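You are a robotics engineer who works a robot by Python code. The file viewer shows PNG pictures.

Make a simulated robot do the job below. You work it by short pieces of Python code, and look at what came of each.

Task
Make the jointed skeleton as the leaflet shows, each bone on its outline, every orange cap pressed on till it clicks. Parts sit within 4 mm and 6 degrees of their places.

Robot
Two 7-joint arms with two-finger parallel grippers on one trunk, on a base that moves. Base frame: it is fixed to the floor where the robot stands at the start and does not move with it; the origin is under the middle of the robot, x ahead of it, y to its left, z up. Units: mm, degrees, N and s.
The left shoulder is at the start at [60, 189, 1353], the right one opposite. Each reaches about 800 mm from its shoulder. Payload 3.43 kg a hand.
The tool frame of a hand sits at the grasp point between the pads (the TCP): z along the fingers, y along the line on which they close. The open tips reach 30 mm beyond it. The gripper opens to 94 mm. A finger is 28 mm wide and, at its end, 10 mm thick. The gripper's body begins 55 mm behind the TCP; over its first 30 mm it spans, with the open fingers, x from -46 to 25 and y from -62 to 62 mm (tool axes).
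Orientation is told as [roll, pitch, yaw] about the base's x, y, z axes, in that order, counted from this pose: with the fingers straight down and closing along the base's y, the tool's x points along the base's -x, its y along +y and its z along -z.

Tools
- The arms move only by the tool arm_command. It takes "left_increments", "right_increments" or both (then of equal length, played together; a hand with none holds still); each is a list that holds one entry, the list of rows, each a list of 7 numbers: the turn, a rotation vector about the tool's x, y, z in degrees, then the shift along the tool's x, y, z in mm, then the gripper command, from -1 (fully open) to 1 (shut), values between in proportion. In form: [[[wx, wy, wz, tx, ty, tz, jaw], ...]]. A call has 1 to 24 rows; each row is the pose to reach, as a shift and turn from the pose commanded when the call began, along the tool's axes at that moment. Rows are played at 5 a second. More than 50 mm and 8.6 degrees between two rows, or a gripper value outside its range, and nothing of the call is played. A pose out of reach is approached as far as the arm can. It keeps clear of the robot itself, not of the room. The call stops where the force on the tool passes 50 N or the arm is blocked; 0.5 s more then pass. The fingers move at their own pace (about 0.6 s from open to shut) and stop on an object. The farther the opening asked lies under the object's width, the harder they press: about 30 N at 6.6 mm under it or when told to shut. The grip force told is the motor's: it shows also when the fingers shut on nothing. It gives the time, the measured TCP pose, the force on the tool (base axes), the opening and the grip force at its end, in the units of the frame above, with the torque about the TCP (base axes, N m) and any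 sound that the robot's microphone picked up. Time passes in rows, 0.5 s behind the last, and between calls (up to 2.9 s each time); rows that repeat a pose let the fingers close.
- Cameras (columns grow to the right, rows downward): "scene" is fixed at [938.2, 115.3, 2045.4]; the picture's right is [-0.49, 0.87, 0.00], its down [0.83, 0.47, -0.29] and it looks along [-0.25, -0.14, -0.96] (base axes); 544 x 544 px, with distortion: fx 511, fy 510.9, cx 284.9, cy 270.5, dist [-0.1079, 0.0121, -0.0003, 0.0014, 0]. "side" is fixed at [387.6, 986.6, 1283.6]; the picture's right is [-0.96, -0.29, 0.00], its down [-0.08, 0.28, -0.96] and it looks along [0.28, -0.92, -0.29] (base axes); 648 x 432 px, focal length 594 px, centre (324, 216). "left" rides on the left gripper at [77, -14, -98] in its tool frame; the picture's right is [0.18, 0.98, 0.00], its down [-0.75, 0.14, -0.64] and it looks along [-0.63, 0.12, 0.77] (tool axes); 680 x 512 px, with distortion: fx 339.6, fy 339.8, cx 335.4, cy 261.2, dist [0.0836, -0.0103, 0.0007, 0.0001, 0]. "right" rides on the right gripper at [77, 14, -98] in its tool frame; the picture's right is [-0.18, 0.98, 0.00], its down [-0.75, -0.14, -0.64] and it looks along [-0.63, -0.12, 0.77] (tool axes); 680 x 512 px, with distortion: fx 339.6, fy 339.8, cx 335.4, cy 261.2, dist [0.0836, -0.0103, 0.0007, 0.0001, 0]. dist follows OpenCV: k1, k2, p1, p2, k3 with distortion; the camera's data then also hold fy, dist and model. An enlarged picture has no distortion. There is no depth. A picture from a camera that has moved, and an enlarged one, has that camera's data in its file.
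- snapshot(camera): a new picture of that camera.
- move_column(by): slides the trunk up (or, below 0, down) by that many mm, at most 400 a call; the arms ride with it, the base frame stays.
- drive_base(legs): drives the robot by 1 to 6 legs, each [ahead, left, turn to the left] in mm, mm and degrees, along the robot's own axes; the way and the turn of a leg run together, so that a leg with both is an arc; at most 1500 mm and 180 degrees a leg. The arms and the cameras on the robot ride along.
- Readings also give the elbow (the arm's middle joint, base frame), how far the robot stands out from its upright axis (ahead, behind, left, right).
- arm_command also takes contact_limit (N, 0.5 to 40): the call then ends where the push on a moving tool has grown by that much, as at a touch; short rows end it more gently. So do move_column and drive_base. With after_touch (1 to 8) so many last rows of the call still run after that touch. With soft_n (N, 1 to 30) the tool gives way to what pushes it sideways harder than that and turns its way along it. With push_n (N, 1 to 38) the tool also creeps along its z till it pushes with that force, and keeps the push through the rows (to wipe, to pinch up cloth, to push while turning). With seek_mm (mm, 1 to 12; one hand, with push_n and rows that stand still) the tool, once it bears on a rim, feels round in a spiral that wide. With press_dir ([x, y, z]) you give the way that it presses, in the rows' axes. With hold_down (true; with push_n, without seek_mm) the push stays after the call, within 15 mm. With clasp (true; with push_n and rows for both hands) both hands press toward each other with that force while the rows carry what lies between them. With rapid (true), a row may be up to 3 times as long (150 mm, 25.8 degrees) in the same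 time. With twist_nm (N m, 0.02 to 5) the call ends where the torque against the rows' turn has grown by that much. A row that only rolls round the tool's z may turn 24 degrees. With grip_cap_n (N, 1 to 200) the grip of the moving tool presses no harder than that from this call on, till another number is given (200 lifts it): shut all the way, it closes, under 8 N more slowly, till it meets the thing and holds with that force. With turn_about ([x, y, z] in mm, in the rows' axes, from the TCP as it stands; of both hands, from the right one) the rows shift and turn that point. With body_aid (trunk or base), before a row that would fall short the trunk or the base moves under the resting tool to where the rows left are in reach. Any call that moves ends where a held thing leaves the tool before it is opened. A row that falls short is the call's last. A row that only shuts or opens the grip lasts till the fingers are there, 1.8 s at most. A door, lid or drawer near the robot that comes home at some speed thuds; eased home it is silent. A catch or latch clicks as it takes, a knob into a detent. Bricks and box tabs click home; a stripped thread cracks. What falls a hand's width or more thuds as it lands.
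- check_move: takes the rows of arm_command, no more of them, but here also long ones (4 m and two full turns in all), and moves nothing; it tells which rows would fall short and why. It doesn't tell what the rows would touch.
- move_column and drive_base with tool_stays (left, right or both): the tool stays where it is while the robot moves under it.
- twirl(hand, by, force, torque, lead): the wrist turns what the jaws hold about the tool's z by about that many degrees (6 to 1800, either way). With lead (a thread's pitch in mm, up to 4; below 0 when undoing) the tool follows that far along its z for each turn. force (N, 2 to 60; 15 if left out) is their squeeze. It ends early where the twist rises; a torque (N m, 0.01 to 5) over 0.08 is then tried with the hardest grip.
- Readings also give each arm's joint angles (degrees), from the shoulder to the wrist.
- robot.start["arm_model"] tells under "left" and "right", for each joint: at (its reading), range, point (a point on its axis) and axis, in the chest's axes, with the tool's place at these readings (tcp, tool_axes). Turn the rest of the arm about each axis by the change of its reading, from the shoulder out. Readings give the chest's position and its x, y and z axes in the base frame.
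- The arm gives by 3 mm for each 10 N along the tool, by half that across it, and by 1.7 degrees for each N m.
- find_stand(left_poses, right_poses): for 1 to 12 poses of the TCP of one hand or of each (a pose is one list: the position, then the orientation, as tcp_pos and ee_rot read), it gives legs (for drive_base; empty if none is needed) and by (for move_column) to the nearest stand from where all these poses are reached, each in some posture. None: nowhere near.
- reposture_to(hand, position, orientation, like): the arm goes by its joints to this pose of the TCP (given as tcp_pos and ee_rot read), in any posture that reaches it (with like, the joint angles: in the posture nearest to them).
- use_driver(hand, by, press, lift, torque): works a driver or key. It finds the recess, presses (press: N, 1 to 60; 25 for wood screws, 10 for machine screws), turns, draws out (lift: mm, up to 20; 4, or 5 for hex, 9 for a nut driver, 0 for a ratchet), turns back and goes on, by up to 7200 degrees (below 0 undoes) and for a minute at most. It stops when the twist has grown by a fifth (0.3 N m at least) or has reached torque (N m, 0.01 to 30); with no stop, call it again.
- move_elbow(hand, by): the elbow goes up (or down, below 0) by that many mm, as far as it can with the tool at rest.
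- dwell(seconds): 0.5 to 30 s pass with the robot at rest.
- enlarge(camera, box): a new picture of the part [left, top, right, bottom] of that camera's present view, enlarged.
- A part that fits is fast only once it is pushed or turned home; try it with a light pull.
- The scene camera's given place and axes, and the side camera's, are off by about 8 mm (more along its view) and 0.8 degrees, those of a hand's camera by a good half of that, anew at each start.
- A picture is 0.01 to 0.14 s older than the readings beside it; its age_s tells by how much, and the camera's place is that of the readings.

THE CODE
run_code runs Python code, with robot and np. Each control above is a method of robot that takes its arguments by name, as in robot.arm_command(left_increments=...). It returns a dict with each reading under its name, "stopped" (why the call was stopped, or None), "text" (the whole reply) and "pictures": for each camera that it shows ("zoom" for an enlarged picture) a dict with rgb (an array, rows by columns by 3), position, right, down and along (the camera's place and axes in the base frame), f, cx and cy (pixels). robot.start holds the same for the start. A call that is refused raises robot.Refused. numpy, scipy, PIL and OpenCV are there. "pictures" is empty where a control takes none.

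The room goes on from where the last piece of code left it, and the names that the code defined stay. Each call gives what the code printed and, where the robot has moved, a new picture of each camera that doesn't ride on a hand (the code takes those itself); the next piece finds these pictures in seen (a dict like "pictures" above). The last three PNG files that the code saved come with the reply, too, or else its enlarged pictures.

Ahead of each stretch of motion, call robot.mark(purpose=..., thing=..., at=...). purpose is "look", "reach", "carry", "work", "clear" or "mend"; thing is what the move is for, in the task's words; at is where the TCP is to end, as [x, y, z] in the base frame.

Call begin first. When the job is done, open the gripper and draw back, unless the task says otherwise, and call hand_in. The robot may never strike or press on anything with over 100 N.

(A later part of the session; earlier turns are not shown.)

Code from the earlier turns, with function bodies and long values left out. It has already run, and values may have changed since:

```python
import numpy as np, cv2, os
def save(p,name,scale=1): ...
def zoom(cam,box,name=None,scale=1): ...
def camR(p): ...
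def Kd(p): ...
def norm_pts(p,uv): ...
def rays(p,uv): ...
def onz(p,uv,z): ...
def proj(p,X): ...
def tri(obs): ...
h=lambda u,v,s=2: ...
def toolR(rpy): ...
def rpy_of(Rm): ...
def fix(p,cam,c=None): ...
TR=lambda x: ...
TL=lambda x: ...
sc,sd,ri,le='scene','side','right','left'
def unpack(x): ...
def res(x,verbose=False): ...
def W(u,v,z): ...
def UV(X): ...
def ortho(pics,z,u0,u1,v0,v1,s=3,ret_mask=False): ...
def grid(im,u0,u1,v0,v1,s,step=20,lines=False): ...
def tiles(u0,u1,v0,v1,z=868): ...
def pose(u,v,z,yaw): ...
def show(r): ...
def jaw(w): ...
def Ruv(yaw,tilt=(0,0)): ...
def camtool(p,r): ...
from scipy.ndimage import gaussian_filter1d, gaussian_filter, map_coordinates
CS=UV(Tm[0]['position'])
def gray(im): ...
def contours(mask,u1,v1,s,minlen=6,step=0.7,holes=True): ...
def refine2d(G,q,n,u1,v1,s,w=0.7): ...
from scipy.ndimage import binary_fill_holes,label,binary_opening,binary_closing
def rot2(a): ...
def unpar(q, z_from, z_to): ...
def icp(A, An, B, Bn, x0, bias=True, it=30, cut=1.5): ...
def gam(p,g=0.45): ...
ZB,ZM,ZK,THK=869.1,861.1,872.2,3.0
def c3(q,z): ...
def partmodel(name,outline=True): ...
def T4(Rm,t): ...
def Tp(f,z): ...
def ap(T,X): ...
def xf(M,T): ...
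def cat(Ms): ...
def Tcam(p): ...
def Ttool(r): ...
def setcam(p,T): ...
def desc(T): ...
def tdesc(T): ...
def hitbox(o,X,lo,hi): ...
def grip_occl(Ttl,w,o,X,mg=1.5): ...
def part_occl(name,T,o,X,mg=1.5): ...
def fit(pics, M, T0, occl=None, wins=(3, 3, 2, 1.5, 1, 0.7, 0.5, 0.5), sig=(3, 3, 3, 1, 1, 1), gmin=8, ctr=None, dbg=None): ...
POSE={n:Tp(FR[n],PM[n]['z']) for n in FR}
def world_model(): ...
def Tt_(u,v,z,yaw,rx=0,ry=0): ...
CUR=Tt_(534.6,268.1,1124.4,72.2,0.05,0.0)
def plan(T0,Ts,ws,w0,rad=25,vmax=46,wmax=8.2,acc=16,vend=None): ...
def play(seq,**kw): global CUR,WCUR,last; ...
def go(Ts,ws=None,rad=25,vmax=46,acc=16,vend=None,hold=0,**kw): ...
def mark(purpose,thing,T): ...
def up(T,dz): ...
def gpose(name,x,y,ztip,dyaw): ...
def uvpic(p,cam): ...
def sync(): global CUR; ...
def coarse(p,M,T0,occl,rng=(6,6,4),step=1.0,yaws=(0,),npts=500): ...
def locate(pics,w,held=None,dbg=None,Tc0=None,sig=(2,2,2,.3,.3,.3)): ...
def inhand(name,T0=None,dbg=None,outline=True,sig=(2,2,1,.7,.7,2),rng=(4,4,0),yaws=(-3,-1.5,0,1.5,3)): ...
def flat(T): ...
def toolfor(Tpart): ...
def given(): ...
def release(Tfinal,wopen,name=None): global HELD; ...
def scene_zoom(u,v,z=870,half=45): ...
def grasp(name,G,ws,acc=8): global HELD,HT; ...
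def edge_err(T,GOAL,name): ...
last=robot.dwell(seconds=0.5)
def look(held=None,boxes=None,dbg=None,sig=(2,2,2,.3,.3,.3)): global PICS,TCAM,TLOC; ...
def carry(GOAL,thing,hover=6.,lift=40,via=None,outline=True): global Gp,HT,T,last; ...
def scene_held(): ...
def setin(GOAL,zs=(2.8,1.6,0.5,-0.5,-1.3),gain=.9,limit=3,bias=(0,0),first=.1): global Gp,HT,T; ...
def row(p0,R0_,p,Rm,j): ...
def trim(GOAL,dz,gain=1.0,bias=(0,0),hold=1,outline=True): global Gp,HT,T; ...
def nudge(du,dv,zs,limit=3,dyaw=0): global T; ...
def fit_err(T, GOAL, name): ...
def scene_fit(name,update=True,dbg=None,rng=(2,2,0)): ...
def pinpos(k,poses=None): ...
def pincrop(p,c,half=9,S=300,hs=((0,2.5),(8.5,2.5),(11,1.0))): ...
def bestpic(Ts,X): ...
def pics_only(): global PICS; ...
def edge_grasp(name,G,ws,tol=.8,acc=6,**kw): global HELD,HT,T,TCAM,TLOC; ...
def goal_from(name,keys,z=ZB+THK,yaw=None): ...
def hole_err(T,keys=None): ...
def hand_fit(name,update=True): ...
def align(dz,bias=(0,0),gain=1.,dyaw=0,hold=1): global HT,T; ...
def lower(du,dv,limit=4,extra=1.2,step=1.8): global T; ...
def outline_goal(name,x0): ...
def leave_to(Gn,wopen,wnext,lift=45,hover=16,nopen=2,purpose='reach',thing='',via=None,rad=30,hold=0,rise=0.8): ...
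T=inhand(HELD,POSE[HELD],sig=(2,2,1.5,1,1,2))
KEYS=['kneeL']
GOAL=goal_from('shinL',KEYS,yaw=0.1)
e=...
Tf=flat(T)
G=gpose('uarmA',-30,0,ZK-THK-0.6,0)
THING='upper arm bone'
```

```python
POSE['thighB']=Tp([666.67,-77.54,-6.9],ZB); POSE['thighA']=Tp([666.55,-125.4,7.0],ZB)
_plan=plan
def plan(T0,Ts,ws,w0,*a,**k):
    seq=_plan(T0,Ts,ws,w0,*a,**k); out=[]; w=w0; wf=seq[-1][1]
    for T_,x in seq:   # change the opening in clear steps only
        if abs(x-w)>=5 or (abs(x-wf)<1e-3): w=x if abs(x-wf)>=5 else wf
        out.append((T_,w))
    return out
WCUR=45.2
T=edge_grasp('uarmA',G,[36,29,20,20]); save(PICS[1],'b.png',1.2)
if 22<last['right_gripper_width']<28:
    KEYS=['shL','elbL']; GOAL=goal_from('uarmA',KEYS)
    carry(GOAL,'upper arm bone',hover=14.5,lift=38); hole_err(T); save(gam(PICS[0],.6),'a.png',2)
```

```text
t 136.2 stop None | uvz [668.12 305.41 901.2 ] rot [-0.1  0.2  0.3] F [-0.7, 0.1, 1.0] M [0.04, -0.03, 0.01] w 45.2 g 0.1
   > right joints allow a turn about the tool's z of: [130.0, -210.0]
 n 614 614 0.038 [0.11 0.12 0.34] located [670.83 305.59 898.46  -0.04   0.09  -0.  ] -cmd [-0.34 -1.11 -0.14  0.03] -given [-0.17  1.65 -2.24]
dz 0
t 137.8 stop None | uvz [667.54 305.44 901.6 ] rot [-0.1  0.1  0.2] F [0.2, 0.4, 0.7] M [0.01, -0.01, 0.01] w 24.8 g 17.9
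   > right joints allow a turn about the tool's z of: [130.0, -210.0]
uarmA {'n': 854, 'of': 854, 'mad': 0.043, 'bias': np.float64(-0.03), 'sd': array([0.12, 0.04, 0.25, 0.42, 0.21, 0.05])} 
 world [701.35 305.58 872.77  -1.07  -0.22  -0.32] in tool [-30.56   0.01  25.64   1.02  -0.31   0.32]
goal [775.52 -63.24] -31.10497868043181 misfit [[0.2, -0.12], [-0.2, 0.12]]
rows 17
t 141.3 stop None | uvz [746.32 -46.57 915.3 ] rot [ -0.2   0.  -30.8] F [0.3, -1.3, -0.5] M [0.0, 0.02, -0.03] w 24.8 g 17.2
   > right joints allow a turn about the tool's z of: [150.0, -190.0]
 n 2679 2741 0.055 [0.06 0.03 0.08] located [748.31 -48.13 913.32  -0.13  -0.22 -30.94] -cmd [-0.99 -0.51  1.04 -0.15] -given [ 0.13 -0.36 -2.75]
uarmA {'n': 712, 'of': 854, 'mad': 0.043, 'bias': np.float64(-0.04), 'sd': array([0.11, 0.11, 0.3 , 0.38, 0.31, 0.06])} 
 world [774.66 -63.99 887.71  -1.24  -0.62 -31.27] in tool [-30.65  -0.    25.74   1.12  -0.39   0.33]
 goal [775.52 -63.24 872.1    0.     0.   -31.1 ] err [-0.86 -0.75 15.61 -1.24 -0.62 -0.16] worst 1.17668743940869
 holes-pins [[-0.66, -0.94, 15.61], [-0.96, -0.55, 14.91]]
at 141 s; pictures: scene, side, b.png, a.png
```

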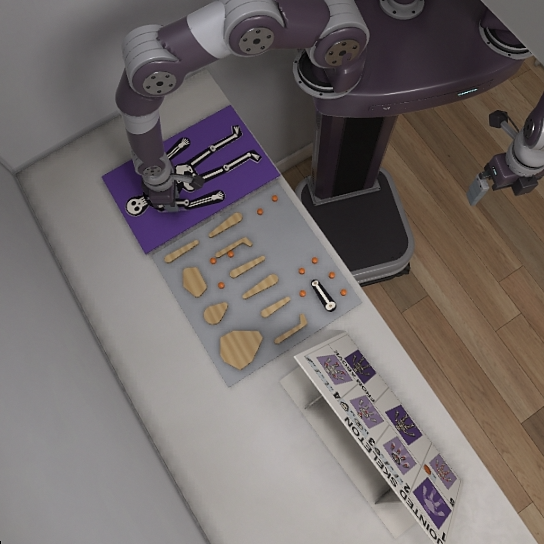

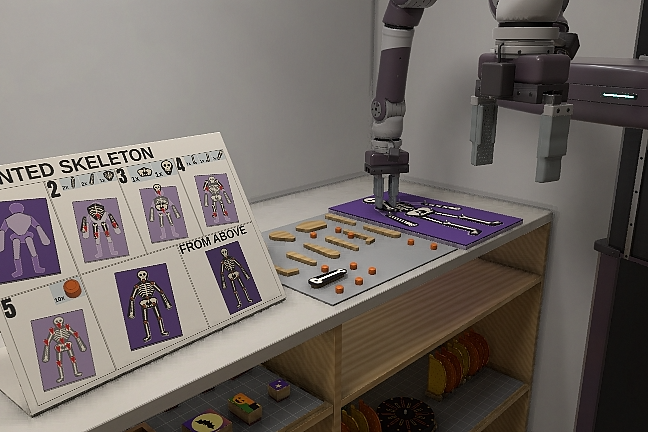

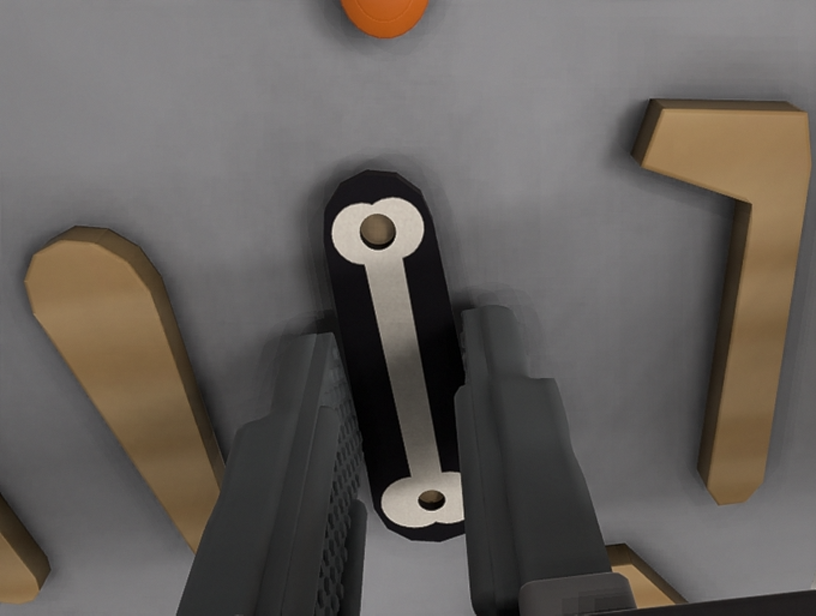

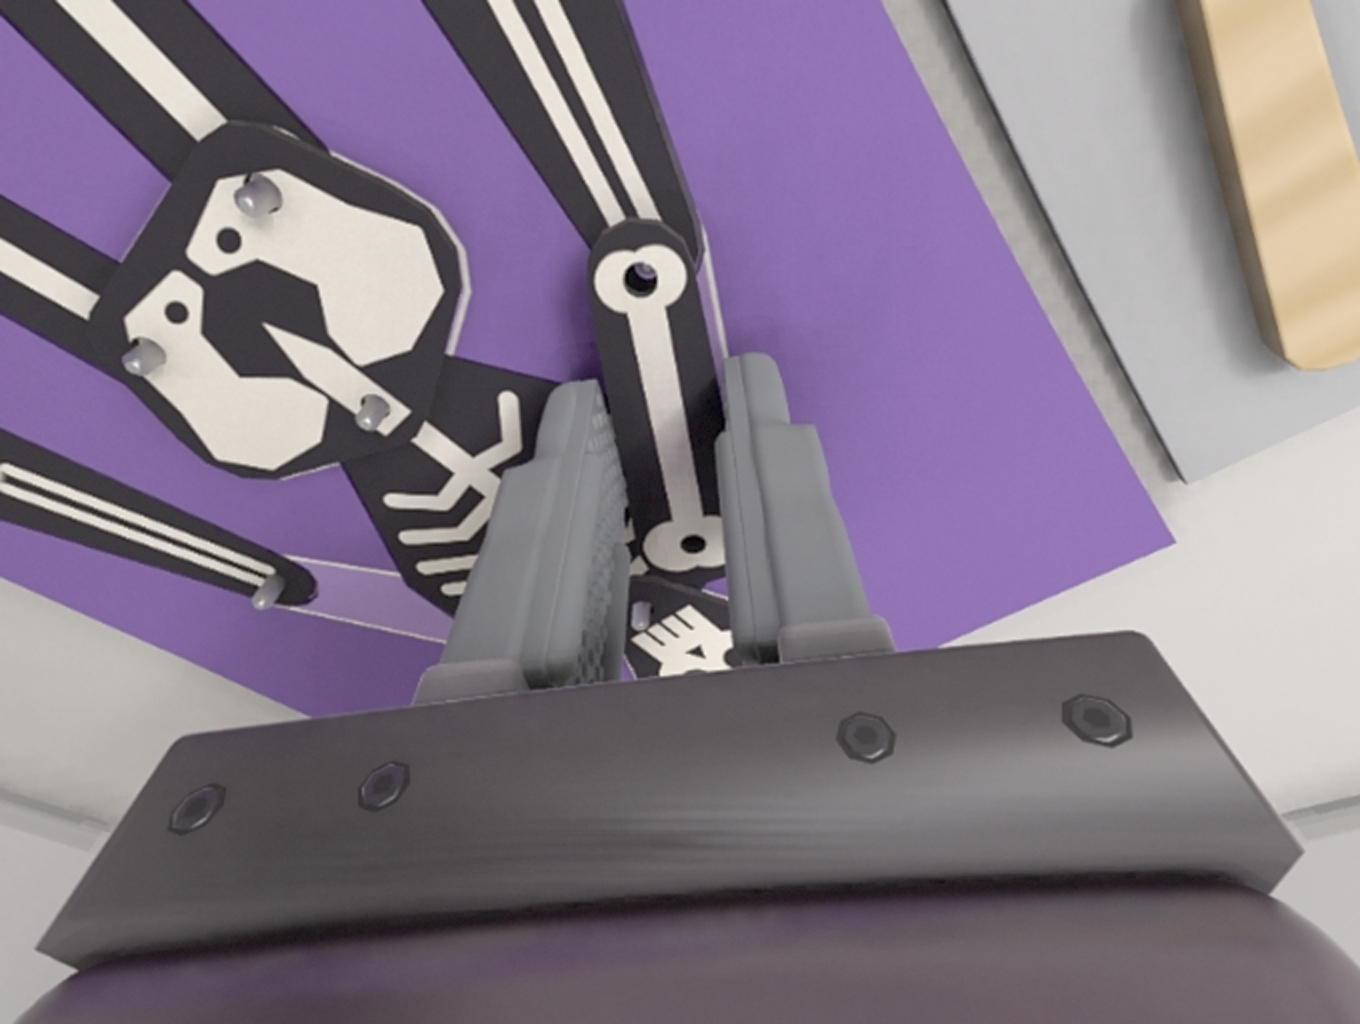

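```python
e=align(11.8,bias=(0,-.35))
if np.abs(e[:,:2]).max()<1.2:
    m=e.mean(0); e=lower(-.7*m[0],-.7*m[1]-.15,limit=3,extra=0.2)
save(gam(PICS[1],.6),'a.png',1.5)
```

```text
holes-pins [[-0.66, -0.94, 15.61], [-0.96, -0.55, 14.91]]
t 142.1 stop None | uvz [747.2  -45.66 912.7 ] rot [ -0.2   0.  -30.7] F [-0.5, -1.1, 0.7] M [0.02, 0.01, -0.01] w 24.8 g 17.9
   > right joints allow a turn about the tool's z of: [150.0, -190.0]
 n 2481 2534 0.055 [0.06 0.04 0.08] located [748.91 -47.88 910.06  -0.11  -0.22 -30.93] -cmd [-0.22 -0.14  0.2   0.01] -given [-0.08 -1.37 -2.52]
uarmA {'n': 688, 'of': 854, 'mad': 0.043, 'bias': np.float64(-0.04), 'sd': array([0.11, 0.11, 0.29, 0.38, 0.31, 0.06])} 
 world [775.29 -63.75 884.41  -1.26  -0.65 -31.26] in tool [-30.68  -0.01  25.77   1.16  -0.42   0.33]
 yaw err -0.15642231229444548
 holes-pins [[-0.04, -0.7, 12.31], [-0.34, -0.31, 11.58]]
 holes-pins [[-0.04, -0.7, 12.31], [-0.34, -0.31, 11.58]]
t 143.8 stop None | uvz [748.05 -45.99 903.  ] rot [ -0.1   0.  -30.7] F [1.3, 0.2, 2.9] M [0.09, -0.07, 0.0] w 24.8 g 18.2
   > right joints allow a turn about the tool's z of: [150.0, -190.0]
 n 2111 2157 0.06 [0.06 0.06 0.09] located [749.3  -48.   899.38  -0.06  -0.23 -30.84] -cmd [ 0.26 -0.33  1.46  0.09] -given [-0.32  1.58 -3.63]
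uarmA {'n': 554, 'of': 554, 'mad': 0.04, 'bias': np.float64(-0.03), 'sd': array([0.22, 0.21, 0.57, 0.59, 0.47, 0.08])} 
 world [775.66 -63.77 873.82  -1.19  -0.55 -31.19] in tool [-30.62  -0.    25.69   1.14  -0.32   0.35]
 err [ 0.14 -0.53  1.72 -1.19 -0.55 -0.09]
 holes-pins [[0.33, -0.72, 1.72], [-0.01, -0.4, 1.1]]
at 144 s; pictures: scene, side, a.png
```

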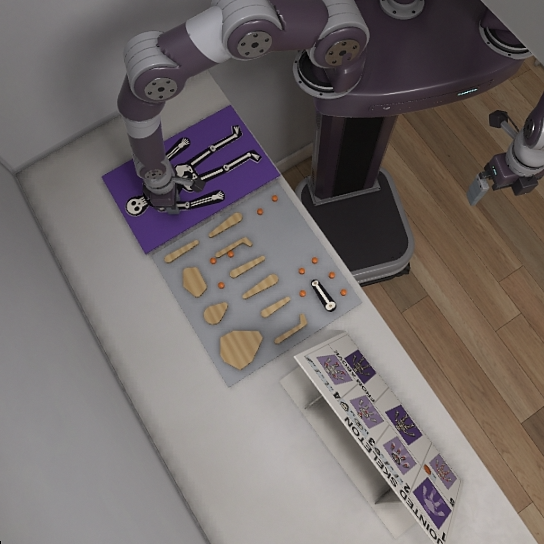

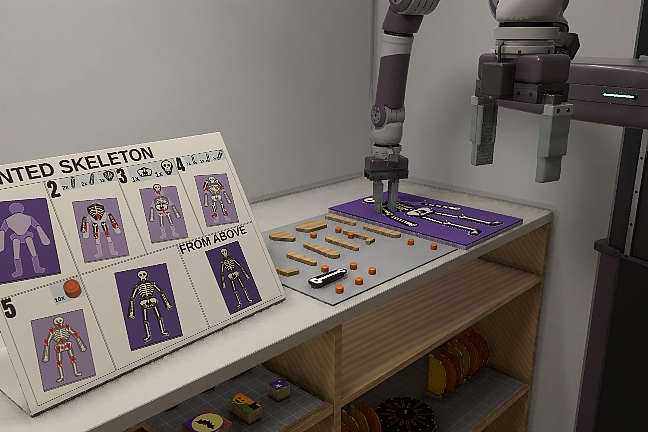

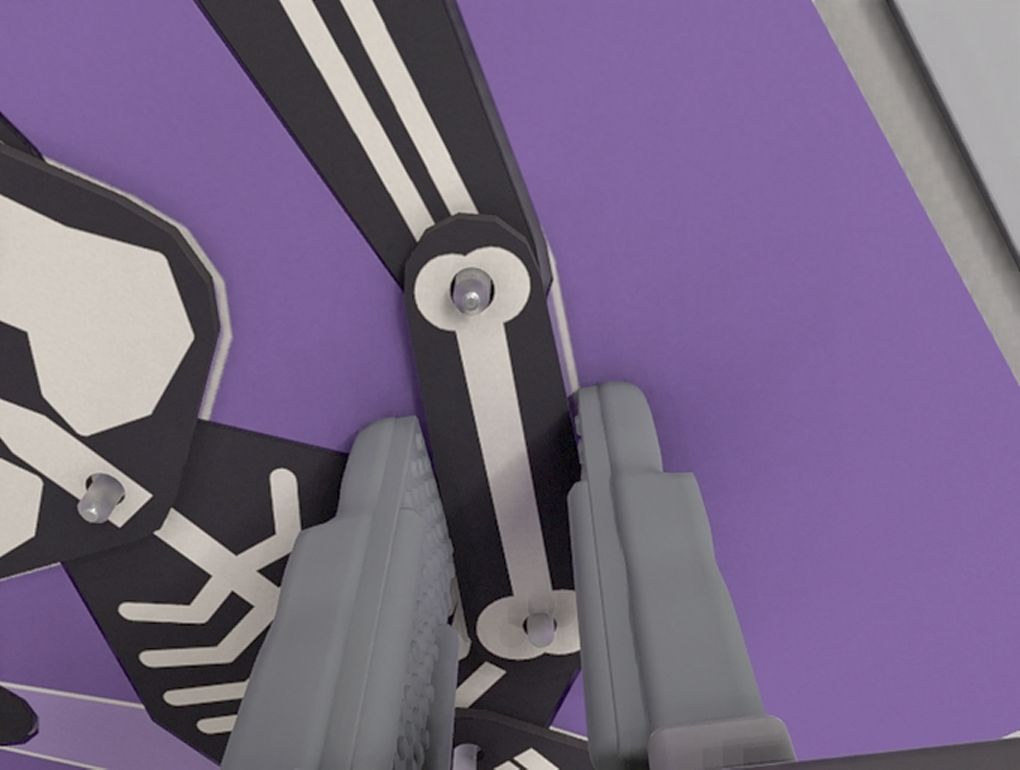

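```python
sync(); CUR[2,3]-=1.3; Tf=flat(T); Tf[2,3]=ZB+THK; release(Tf,38)
mark('clear',THING,up(CUR,2)); play([(up(CUR,1.4),20),(up(CUR,1.8),38),(up(CUR,2.2),38)])
G=gpose('uarmB',-30,0,ZK-THK-0.2,0); print(tdesc(G))
mark('reach','upper arm bone',G); go([up(CUR,42),up(G,44),up(G,11)],rad=30,acc=14,vend=7,hold=1)
look(dbg='a.png')
for n in ('uarmA','foreA','foreB','rib','pelvis','skull'): p=scene_fit(n)
```

```text
t 144.9 stop None | uvz [747.18 -46.91 903.8 ] rot [ -0.2   0.  -30.7] F [-0.3, 0.3, 0.6] M [-0.01, 0.0, -0.01] w 37.8 g 0.1
   > right joints allow a turn about the tool's z of: [150.0, -190.0]
[562.9  344.87 899.     0.     0.    90.01]
rows 22
t 149.6 stop None | uvz [559.74 346.09 912.3 ] rot [ 0.1  0.3 90. ] F [-1.1, 0.5, 0.1] M [-0.01, -0.02, -0.04] w 37.8 g 0.0
   > right joints allow a turn about the tool's z of: [200.0, -140.0]
 n 614 614 0.038 [0.17 0.1  0.35] located [560.05 346.19 910.31   0.06   0.07  89.88] -cmd [-2.85  1.32  0.31 -0.13] -given [ 0.93 -1.   -3.35]
scene uarmA [775.29 -64.23 -31.29] was [775.66 -63.77 -31.19] 307 307 0.033
scene foreA [719.59 -29.8  -14.04] was [720.02 -29.85 -13.96] 580 580 0.039
scene foreB [ 719.55 -174.32   13.66] was [ 719.55 -174.32   13.66] 617 617 0.03
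scene rib [ 775.42 -101.92   -0.16] was [ 775.39 -101.51    0.07] 1189 1189 0.029
scene pelvis [ 704.7  -101.18    0.49] was [ 704.58 -101.25    0.32] 554 556 0.032
scene skull [ 795.68 -101.11   -0.05] was [ 795.71 -100.93   -0.24] 460 460 0.035
at 150 s; pictures: scene, side, a.png
```

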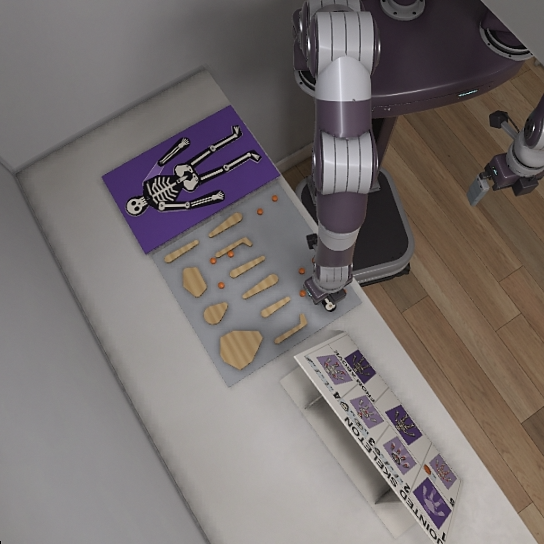

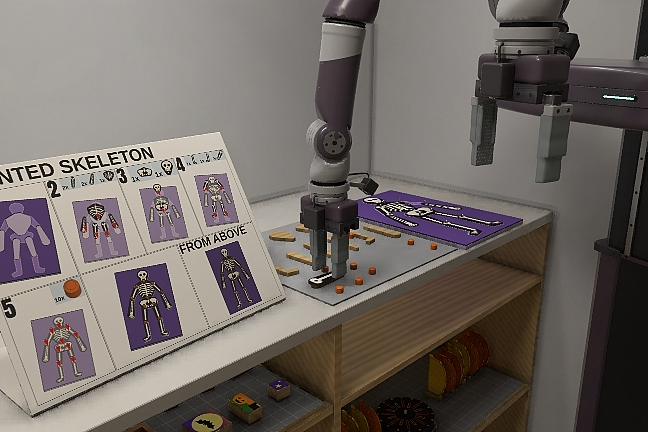

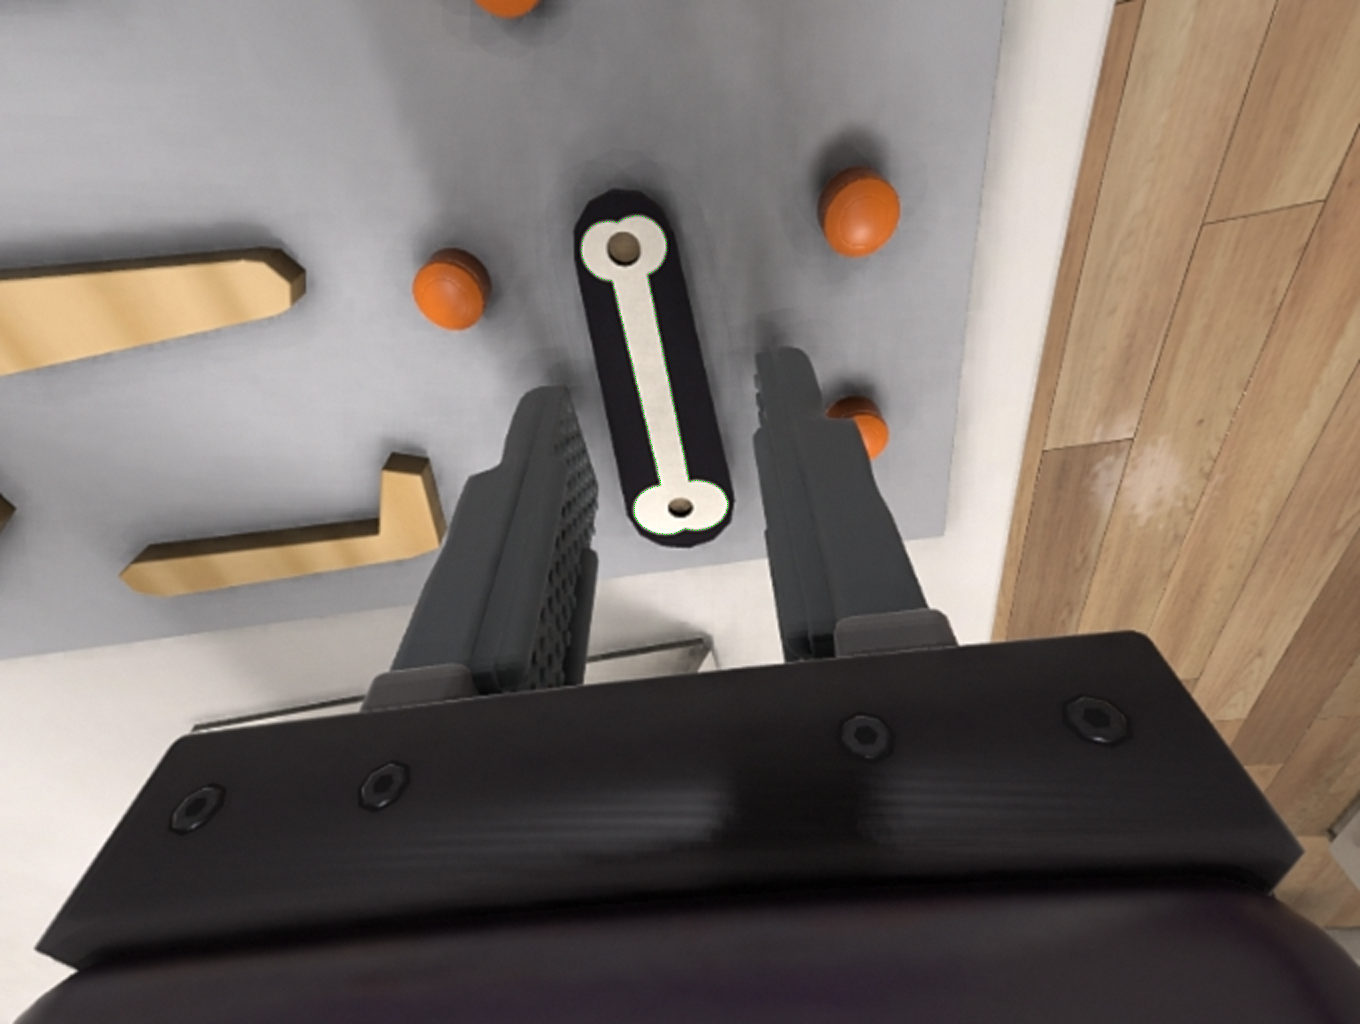

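```python
T=edge_grasp('uarmB',G,[33,28,20,20]); save(PICS[1],'b.png',1.2)
if 22<last['right_gripper_width']<28:
    KEYS=['shR','elbR']; GOAL=goal_from('uarmB',KEYS)
    carry(GOAL,'upper arm bone',hover=14.5,lift=38); hole_err(T); save(gam(PICS[0],.6),'a.png',2)
```

```text
t 150.5 stop None | uvz [561.86 343.6  900.3 ] rot [ 0.1  0.2 90. ] F [-0.4, 0.9, 0.2] M [0.01, 0.02, -0.01] w 37.8 g 0.0
   > right joints allow a turn about the tool's z of: [200.0, -140.0]
 n 614 614 0.037 [0.12 0.11 0.34] located [563.59 344.76 898.4    0.14   0.08  89.85] -cmd [ 0.68 -0.12 -0.6  -0.03] -given [ 0.98 -1.72 -2.49]
dz 0
t 152.1 stop None | uvz [562.17 343.65 900.8 ] rot [ 0.1  0.2 89.9] F [-0.5, -0.5, 0.0] M [0.03, 0.0, 0.0] w 24.6 g 17.2
   > right joints allow a turn about the tool's z of: [200.0, -140.0]
uarmB {'n': 840, 'of': 848, 'mad': 0.04, 'bias': np.float64(-0.03), 'sd': array([0.04, 0.14, 0.28, 0.22, 0.43, 0.06])} 
 world [563.79 374.58 872.41   0.32   0.61  88.93] in tool [-29.85  -0.19  25.95  -0.17   0.53   0.92]
goal [ 775.27 -140.36] 31.491615250957597 misfit [[-0.13, -0.08], [0.13, 0.08]]
rows 21
t 157.1 stop None | uvz [ 751.11 -153.55  916.  ] rot [ 0.   0.  32.6] F [0.8, -0.1, 0.1] M [0.0, 0.0, 0.0] w 24.6 g 17.8
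   > right joints allow a turn about the tool's z of: [230.0, -110.0]
 n 2945 2953 0.048 [0.06 0.04 0.09] located [ 753.69 -155.69  912.77    0.06   -0.44   32.5 ] -cmd [3.66 0.54 0.18 0.09] -given [-0.85 -3.1  -3.75]
uarmB {'n': 715, 'of': 846, 'mad': 0.041, 'bias': np.float64(-0.04), 'sd': array([0.16, 0.06, 0.32, 0.39, 0.29, 0.06])} 
 world [ 779.24 -139.63  886.91    0.17   -0.01   31.6 ] in tool [-29.99  -0.21  26.09  -0.11   0.42   0.89]
 goal [ 775.27 -140.36  872.1     0.      0.     31.49] err [ 3.97  0.73 14.81  0.17 -0.01  0.11] worst 4.1030779963769755
 holes-pins [[3.84, 0.66, 14.81], [4.16, 0.7, 14.8]]
at 157 s; pictures: scene, side, b.png, a.png
```

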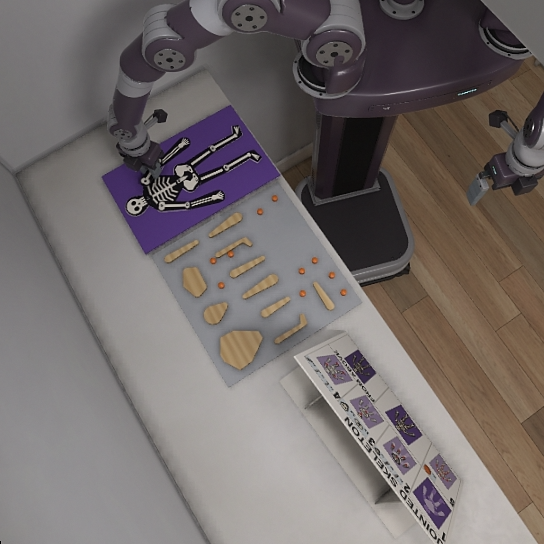

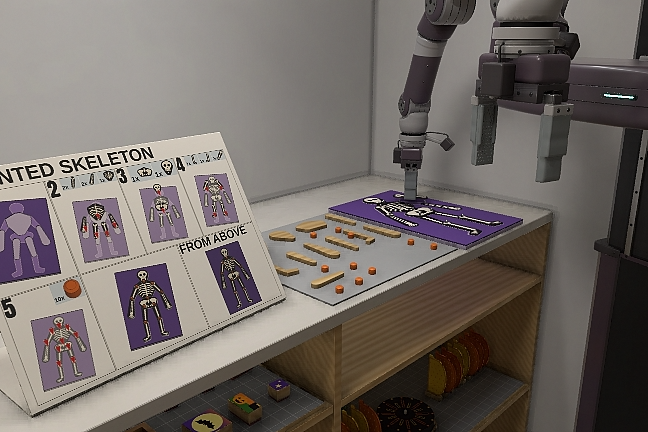

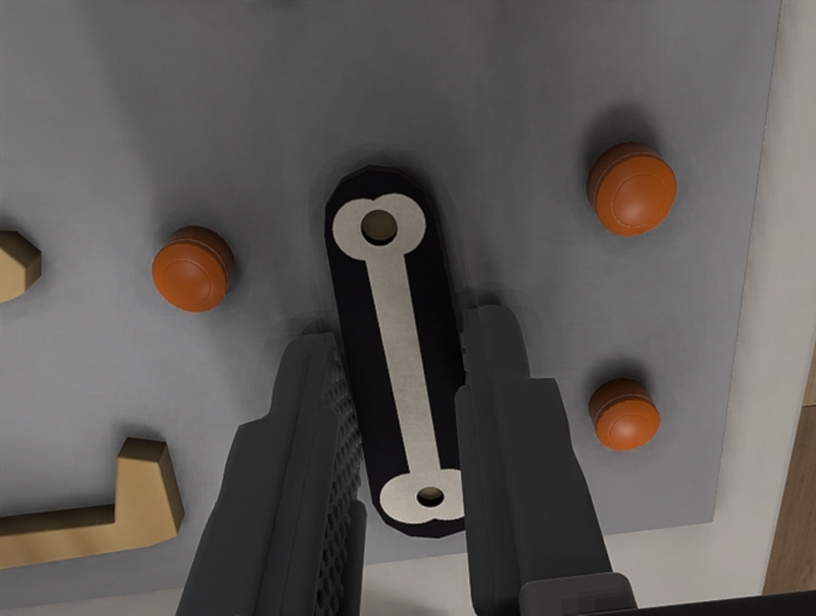

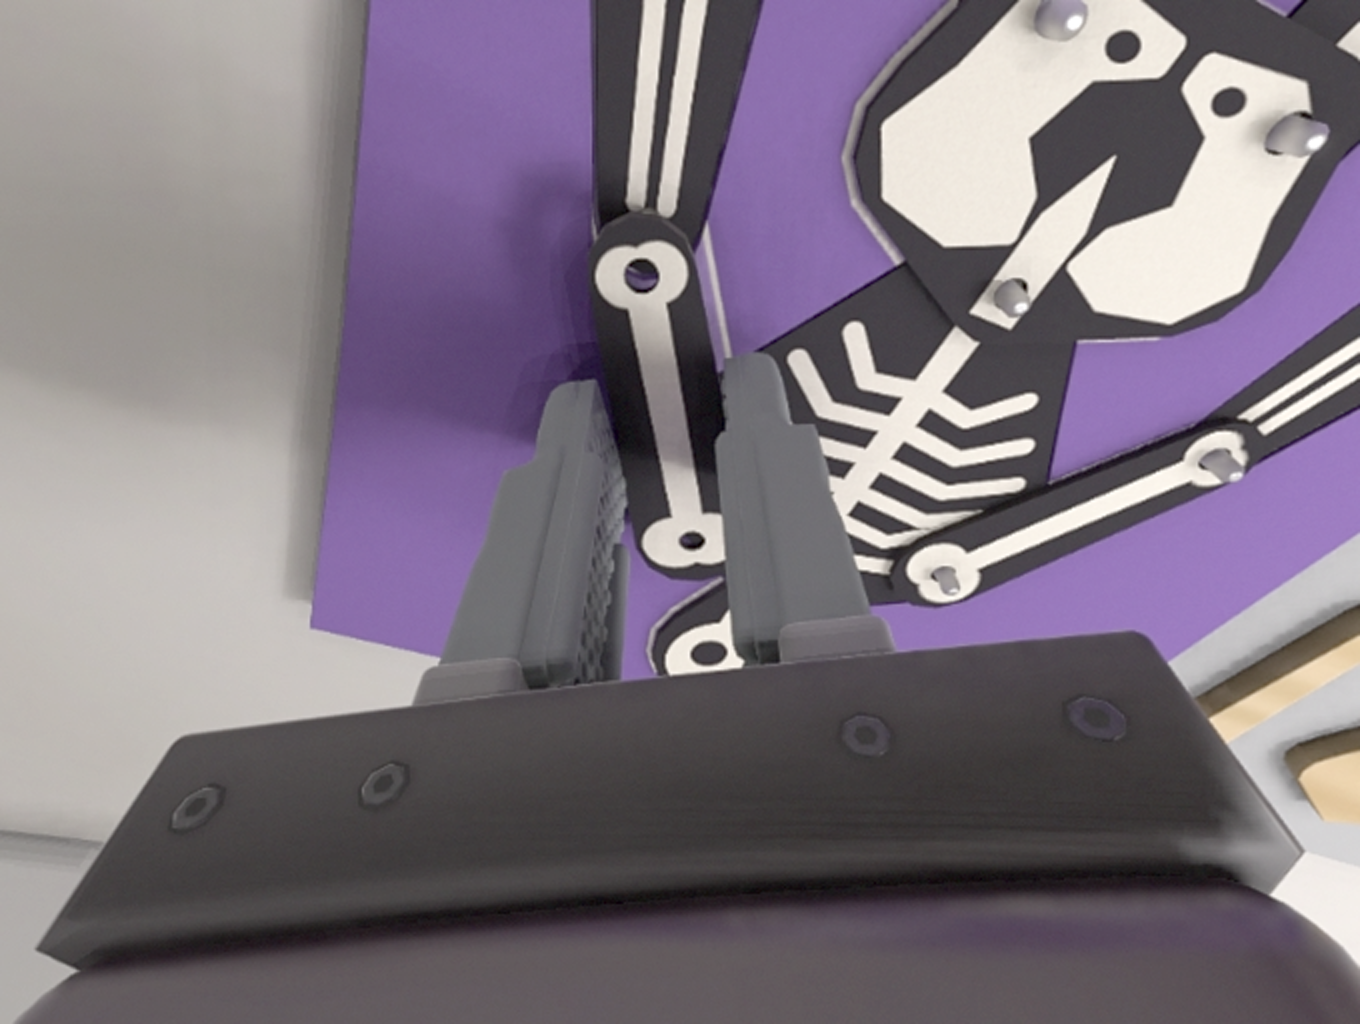

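```python
e=align(12.0,bias=(0.3,0))
if np.abs(e[:,:2]).max()<1.3:
    m=e.mean(0); e=lower(-.75*m[0],-.75*m[1],limit=3,extra=0.7)
save(gam(PICS[1],.6),'a.png',1.5)
```

```text
holes-pins [[3.84, 0.66, 14.81], [4.16, 0.7, 14.8]]
t 157.8 stop None | uvz [ 749.27 -155.21  913.5 ] rot [ 0.  -0.2 32.7] F [0.4, -0.2, 0.0] M [0.01, 0.01, 0.02] w 24.6 g 17.8
   > right joints allow a turn about the tool's z of: [230.0, -110.0]
 n 2835 2850 0.046 [0.06 0.04 0.09] located [ 751.24 -156.85  909.72    0.1    -0.44   32.51] -cmd [ 1.25 -0.48 -0.25  0.01] -given [ 0.58 -1.03 -3.36]
uarmB {'n': 718, 'of': 846, 'mad': 0.04, 'bias': np.float64(-0.04), 'sd': array([0.15, 0.06, 0.32, 0.39, 0.29, 0.06])} 
 world [ 776.78 -140.77  883.87    0.21   -0.02   31.61] in tool [-29.98  -0.21  26.08  -0.1    0.42   0.89]
 yaw err 0.12172413583381925
 holes-pins [[1.37, -0.48, 11.77], [1.7, -0.44, 11.75]]
at 158 s; pictures: scene, side, a.png
```

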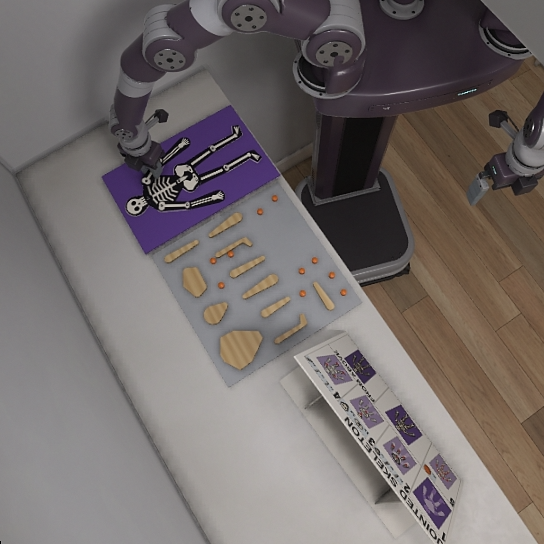

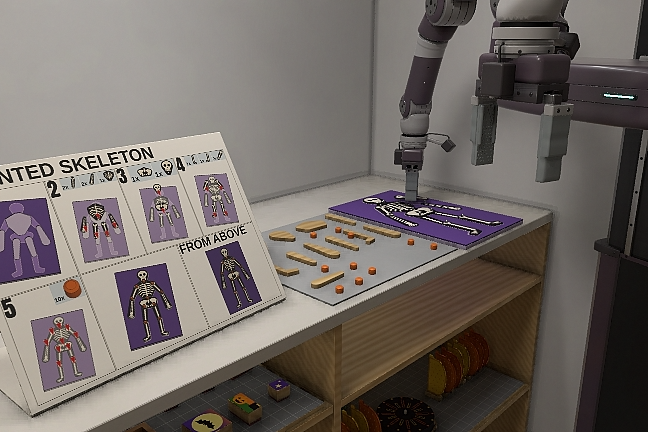

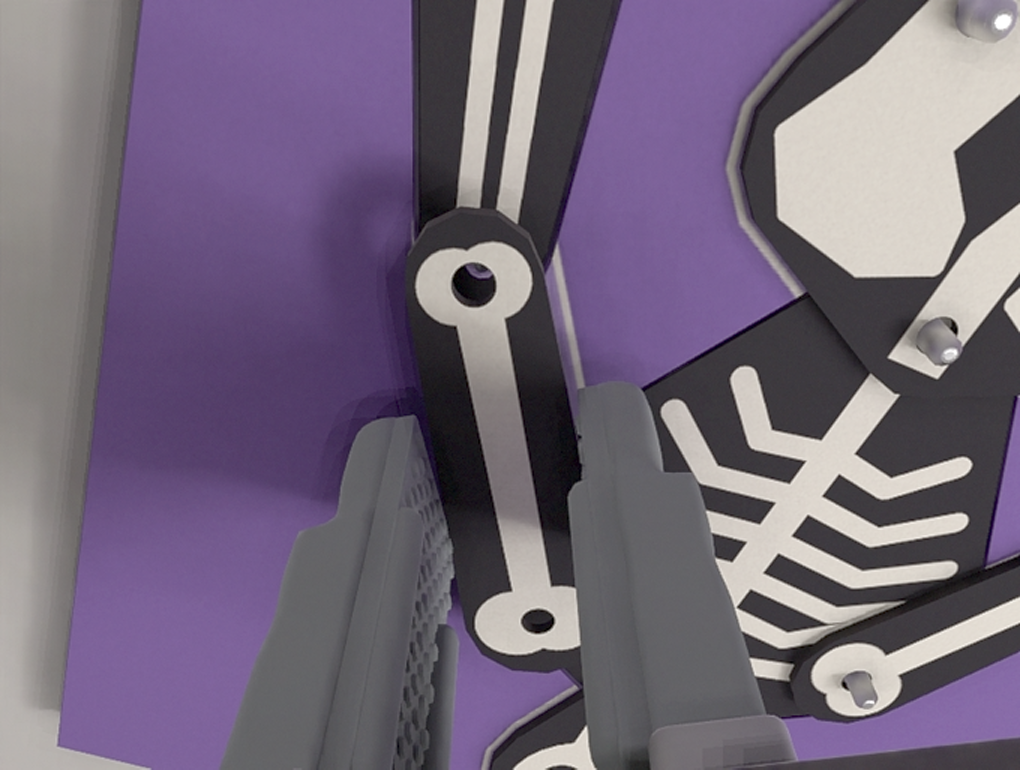

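```python
e=align(11.0,gain=.9,hold=0)
if np.abs(e[:,:2]).max()<1.1:
    m=e.mean(0); e=lower(-.6*m[0],-.6*m[1],limit=3,extra=0.7)
save(gam(PICS[1],.6),'a.png',1.5)
```

```text
holes-pins [[1.37, -0.48, 11.77], [1.7, -0.44, 11.75]]
t 158.3 stop None | uvz [ 747.36 -154.18  912.2 ] rot [-0.1 -0.2 32.7] F [0.5, -0.4, 0.2] M [0.0, 0.03, -0.01] w 24.6 g 18.0
   > right joints allow a turn about the tool's z of: [230.0, -110.0]
 n 2717 2739 0.046 [0.06 0.04 0.09] located [ 749.63 -156.59  909.08    0.06   -0.46   32.5 ] -cmd [-0.23 -0.15  0.12 -0.01] -given [ 0.94 -3.25 -3.69]
uarmB {'n': 691, 'of': 850, 'mad': 0.038, 'bias': np.float64(-0.02), 'sd': array([0.16, 0.06, 0.33, 0.39, 0.31, 0.06])} 
 world [ 775.04 -140.6   883.45    0.3     0.2    31.56] in tool [-29.81  -0.19  25.87  -0.24   0.66   0.94]
 yaw err 0.06725899548445469
 holes-pins [[-0.38, -0.31, 11.35], [-0.09, -0.22, 11.58]]
 holes-pins [[-0.38, -0.31, 11.35], [-0.09, -0.22, 11.58]]
t 160.3 stop stopped in row 7 (right hand): the force on the tool changed by as much as was asked; the commanded pose now lies on the row's line, as far along as the tool got | uvz [ 748.4  -154.65  901.9 ] rot [ 0.  -0.1 32.7] F [0.8, -0.7, -0.3] M [0.01, -0.01, -0.03] w 24.6 g 17.9
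   > right joints allow a turn about the tool's z of: [230.0, -110.0]
   > stopped in row 7 (right hand): the force on the tool changed by as much as was asked; the commanded pose now lies on the row's line, as far along as the tool got
 n 2420 2451 0.058 [0.06 0.04 0.09] located [ 749.86 -156.86  899.26    0.12   -0.19   32.4 ] -cmd [ 0.09 -0.43  2.34 -0.1 ] -given [ 0.76 -3.26 -2.5 ]
uarmB {'n': 556, 'of': 556, 'mad': 0.038, 'bias': np.float64(-0.03), 'sd': array([0.28, 0.11, 0.57, 0.54, 0.47, 0.08])} 
 world [ 775.24 -140.93  873.41    0.3     0.38   31.48] in tool [-29.88  -0.2   25.95  -0.18   0.57   0.92]
 err [-0.04 -0.57  1.31  0.3   0.38 -0.01]
 holes-pins [[-0.19, -0.64, 1.31], [0.06, -0.48, 1.74]]
at 160 s; pictures: scene, side, a.png
```

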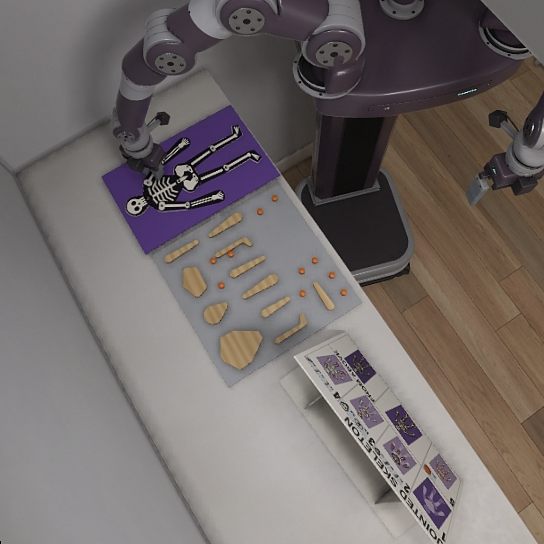

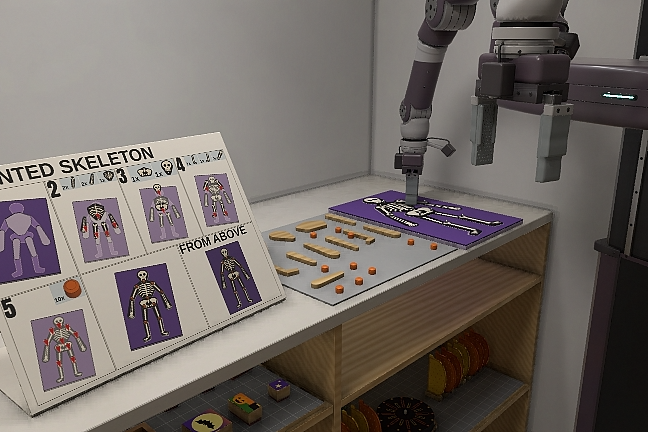

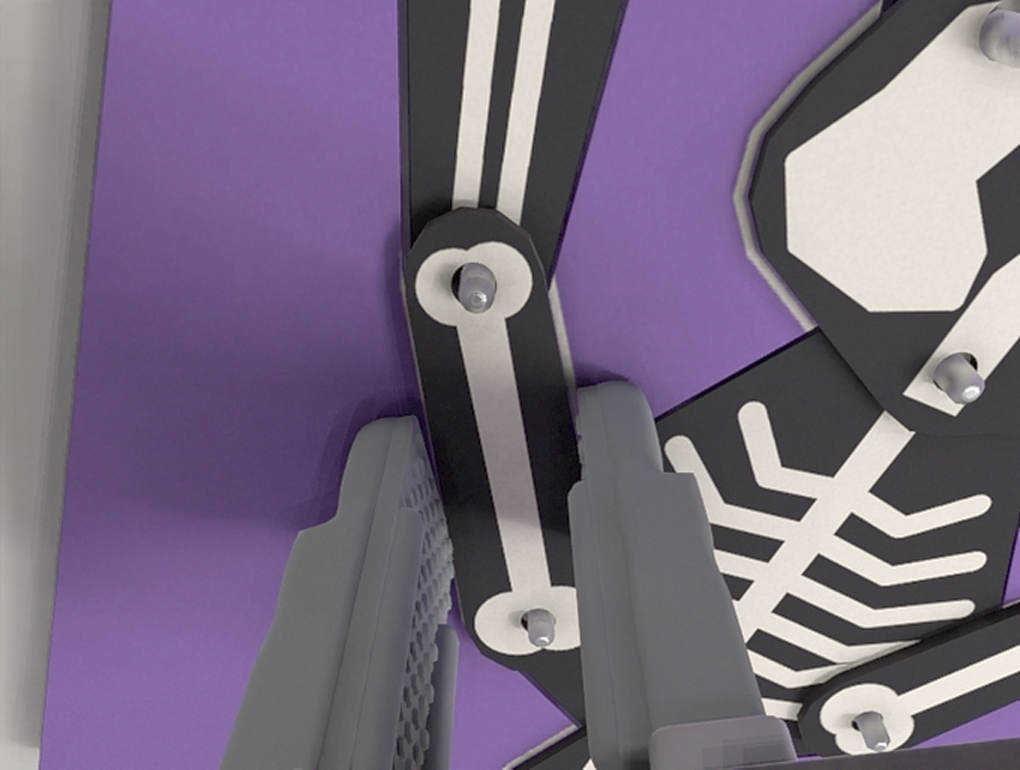

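```python
T_mat1=tiles(480,875,25,415); Tm1=[fix(p,sc) for p in T_mat1]
ZR=ZK-THK
def chroma(rgb):
    a=gaussian_filter(np.asarray(rgb,np.float32),(.5,.5,0)); return np.clip(200-260*(a[...,0]-a[...,2])/(a[...,0]+a[...,2]+12),0,255)
def cpic(p): q=dict(p); q['rgb']=np.repeat(chroma(p['rgb'])[...,None],3,2); return q
OR=ortho(Tm1,ZR,480,875,25,415,8); C=gaussian_filter(chroma(OR),1)
CAP0=[(753,194),(739,130),(694,139),(601,315),(573,267),(533,262),(518,364),(518,314),(577,84),(527,73)]
capm=cv2.dilate((C<95).astype(np.uint8),np.ones((41,41)))>0
mm=binary_opening(binary_fill_holes(C<172),iterations=3); mm[:,int((415-36)*8):]=False; mm[int((875-495)*8):]=False
RQ=[];RN=[]
for q,n in contours(mm,875,415,8,minlen=100,holes=False):
    n=-n; q,g=refine2d(C,q,n,875,415,8,.8); k=(g>12)&~capm[((875-q[:,0])*8).astype(int),((415-q[:,1])*8).astype(int)]
    vis=((CS[:2]-q)*n).sum(1)>0; q[vis]=unpar(q[vis],ZR,ZM); RQ.append(q[k]); RN.append(n[k])
RISER=dict(Q=c3(np.concatenate(RQ),ZR),N=c3(np.concatenate(RN),0),D=np.full(sum(map(len,RQ)),ZR-ZM))
dbg=cv2.resize(OR,None,fx=3/8,fy=3/8,interpolation=cv2.INTER_AREA)
for a in RISER['Q']: cv2.circle(dbg,(int((415-a[1])*3),int((875-a[0])*3)),0,(0,255,0))
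save(grid(dbg,480,875,25,415,3),'a.png')
from scipy.spatial import ConvexHull
PROF=[7.0,8.7,4.2,10.7,11.5]
def capmodel(c,o,prof=None):
    r,h1,r2,h2,h3=prof or PROF
    lv=[(r,z) for z in np.linspace(0,h1,10)]+[(r+(r2-r)*f,h1+(h2-h1)*f) for f in(.33,.66,1)]+[(r2*f,h3-(h3-h2)*f*f) for f in(.8,.6,.4,.2)]
    an=np.radians(np.arange(0,360,3)); X=np.concatenate([np.c_[a*np.cos(an),a*np.sin(an),np.full(len(an),z)] for a,z in lv])
    d=X+c-o; Y=d[:,:2]/-d[:,2:3]; hv=ConvexHull(Y).vertices; Q=[];N=[]
    for i in range(len(hv)):
        a,b=hv[i],hv[(i+1)%len(hv)]; e=Y[b]-Y[a]; L=np.linalg.norm(e)*abs(d[a,2]); n=np.array([e[1],-e[0],0])/np.linalg.norm(e)
        for f in (np.arange(int(L/.4)+1)+.5)/(int(L/.4)+1): Q.append(X[a]+(X[b]-X[a])*f); N.append(n)
    return dict(Q=np.array(Q),N=np.array(N),D=np.zeros(len(Q)))
def capfit(ps,c,oc=None,zfree=False,rng=(3,3,0),dbg=None,prof=None):
    ps=[cpic(p) for p in ps]; c=np.array(c,float); M=capmodel(c,ps[0]['position'],prof); T_=T4(np.eye(3),c)
    if rng: T_=coarse(ps[0],M,T_,oc,rng,.6)
    T_,info=fit(ps,M,T_,oc,wins=(1.2,1,.7,.5,.5),sig=(3,3,zfree or .001,.001,.001,.001),gmin=25,dbg=dbg); return T_[:3,3],info
CAPS={}
for i,c in enumerate(CAP0):
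    X=np.r_[c,ZM]; p=bestpic(Tm1,X); X[1]+=0; c2,info=capfit([setcam(p,Tcam(p))],X); CAPS[i]=c2; print(i,c2,info['n'],info['of'],info['mad'],info['bias'])
zq=zoom('side',[325,265,385,305]); pq_=uvpic(zq,sd); ims=[]
for i in (6,7,5,4):
    c2,info=capfit([pq_],CAPS[i]); print(i,c2-CAPS[i],info['mad'],info['bias'])
    ims.append(pincrop(pq_,c2,half=11,hs=((0,7),(8.7,7),(10.7,4.2),(11.5,0))))
save(np.hstack(ims),'b.png')
```

```text
0 [753.14 192.76 861.1 ] 130 134 0.037 -0.09
1 [738.73 128.98 861.1 ] 132 136 0.049 -0.09
2 [694.09 137.3  861.1 ] 123 136 0.082 0.02
3 [600.68 313.96 861.1 ] 123 132 0.042 -0.08
4 [572.15 266.43 861.1 ] 128 134 0.05 -0.09
5 [531.39 260.72 861.1 ] 130 135 0.062 -0.09
6 [517.76 363.62 861.1 ] 128 132 0.061 -0.08
7 [517.28 313.53 861.1 ] 127 134 0.056 -0.08
8 [575.86  81.21 861.1 ] 134 140 0.048 -0.1
9 [525.83  70.38 861.1 ] 138 141 0.064 -0.09
6 [ 0.87 -0.97  0.  ] 0.086 -0.13
7 [ 0.9  -1.01 -0.  ] 0.069 -0.15
5 [ 0.85 -0.92  0.  ] 0.075 -0.14
4 [ 0.25 -0.28 -0.  ] 0.043 -0.19
at 160 s; pictures: a.png, b.png
```

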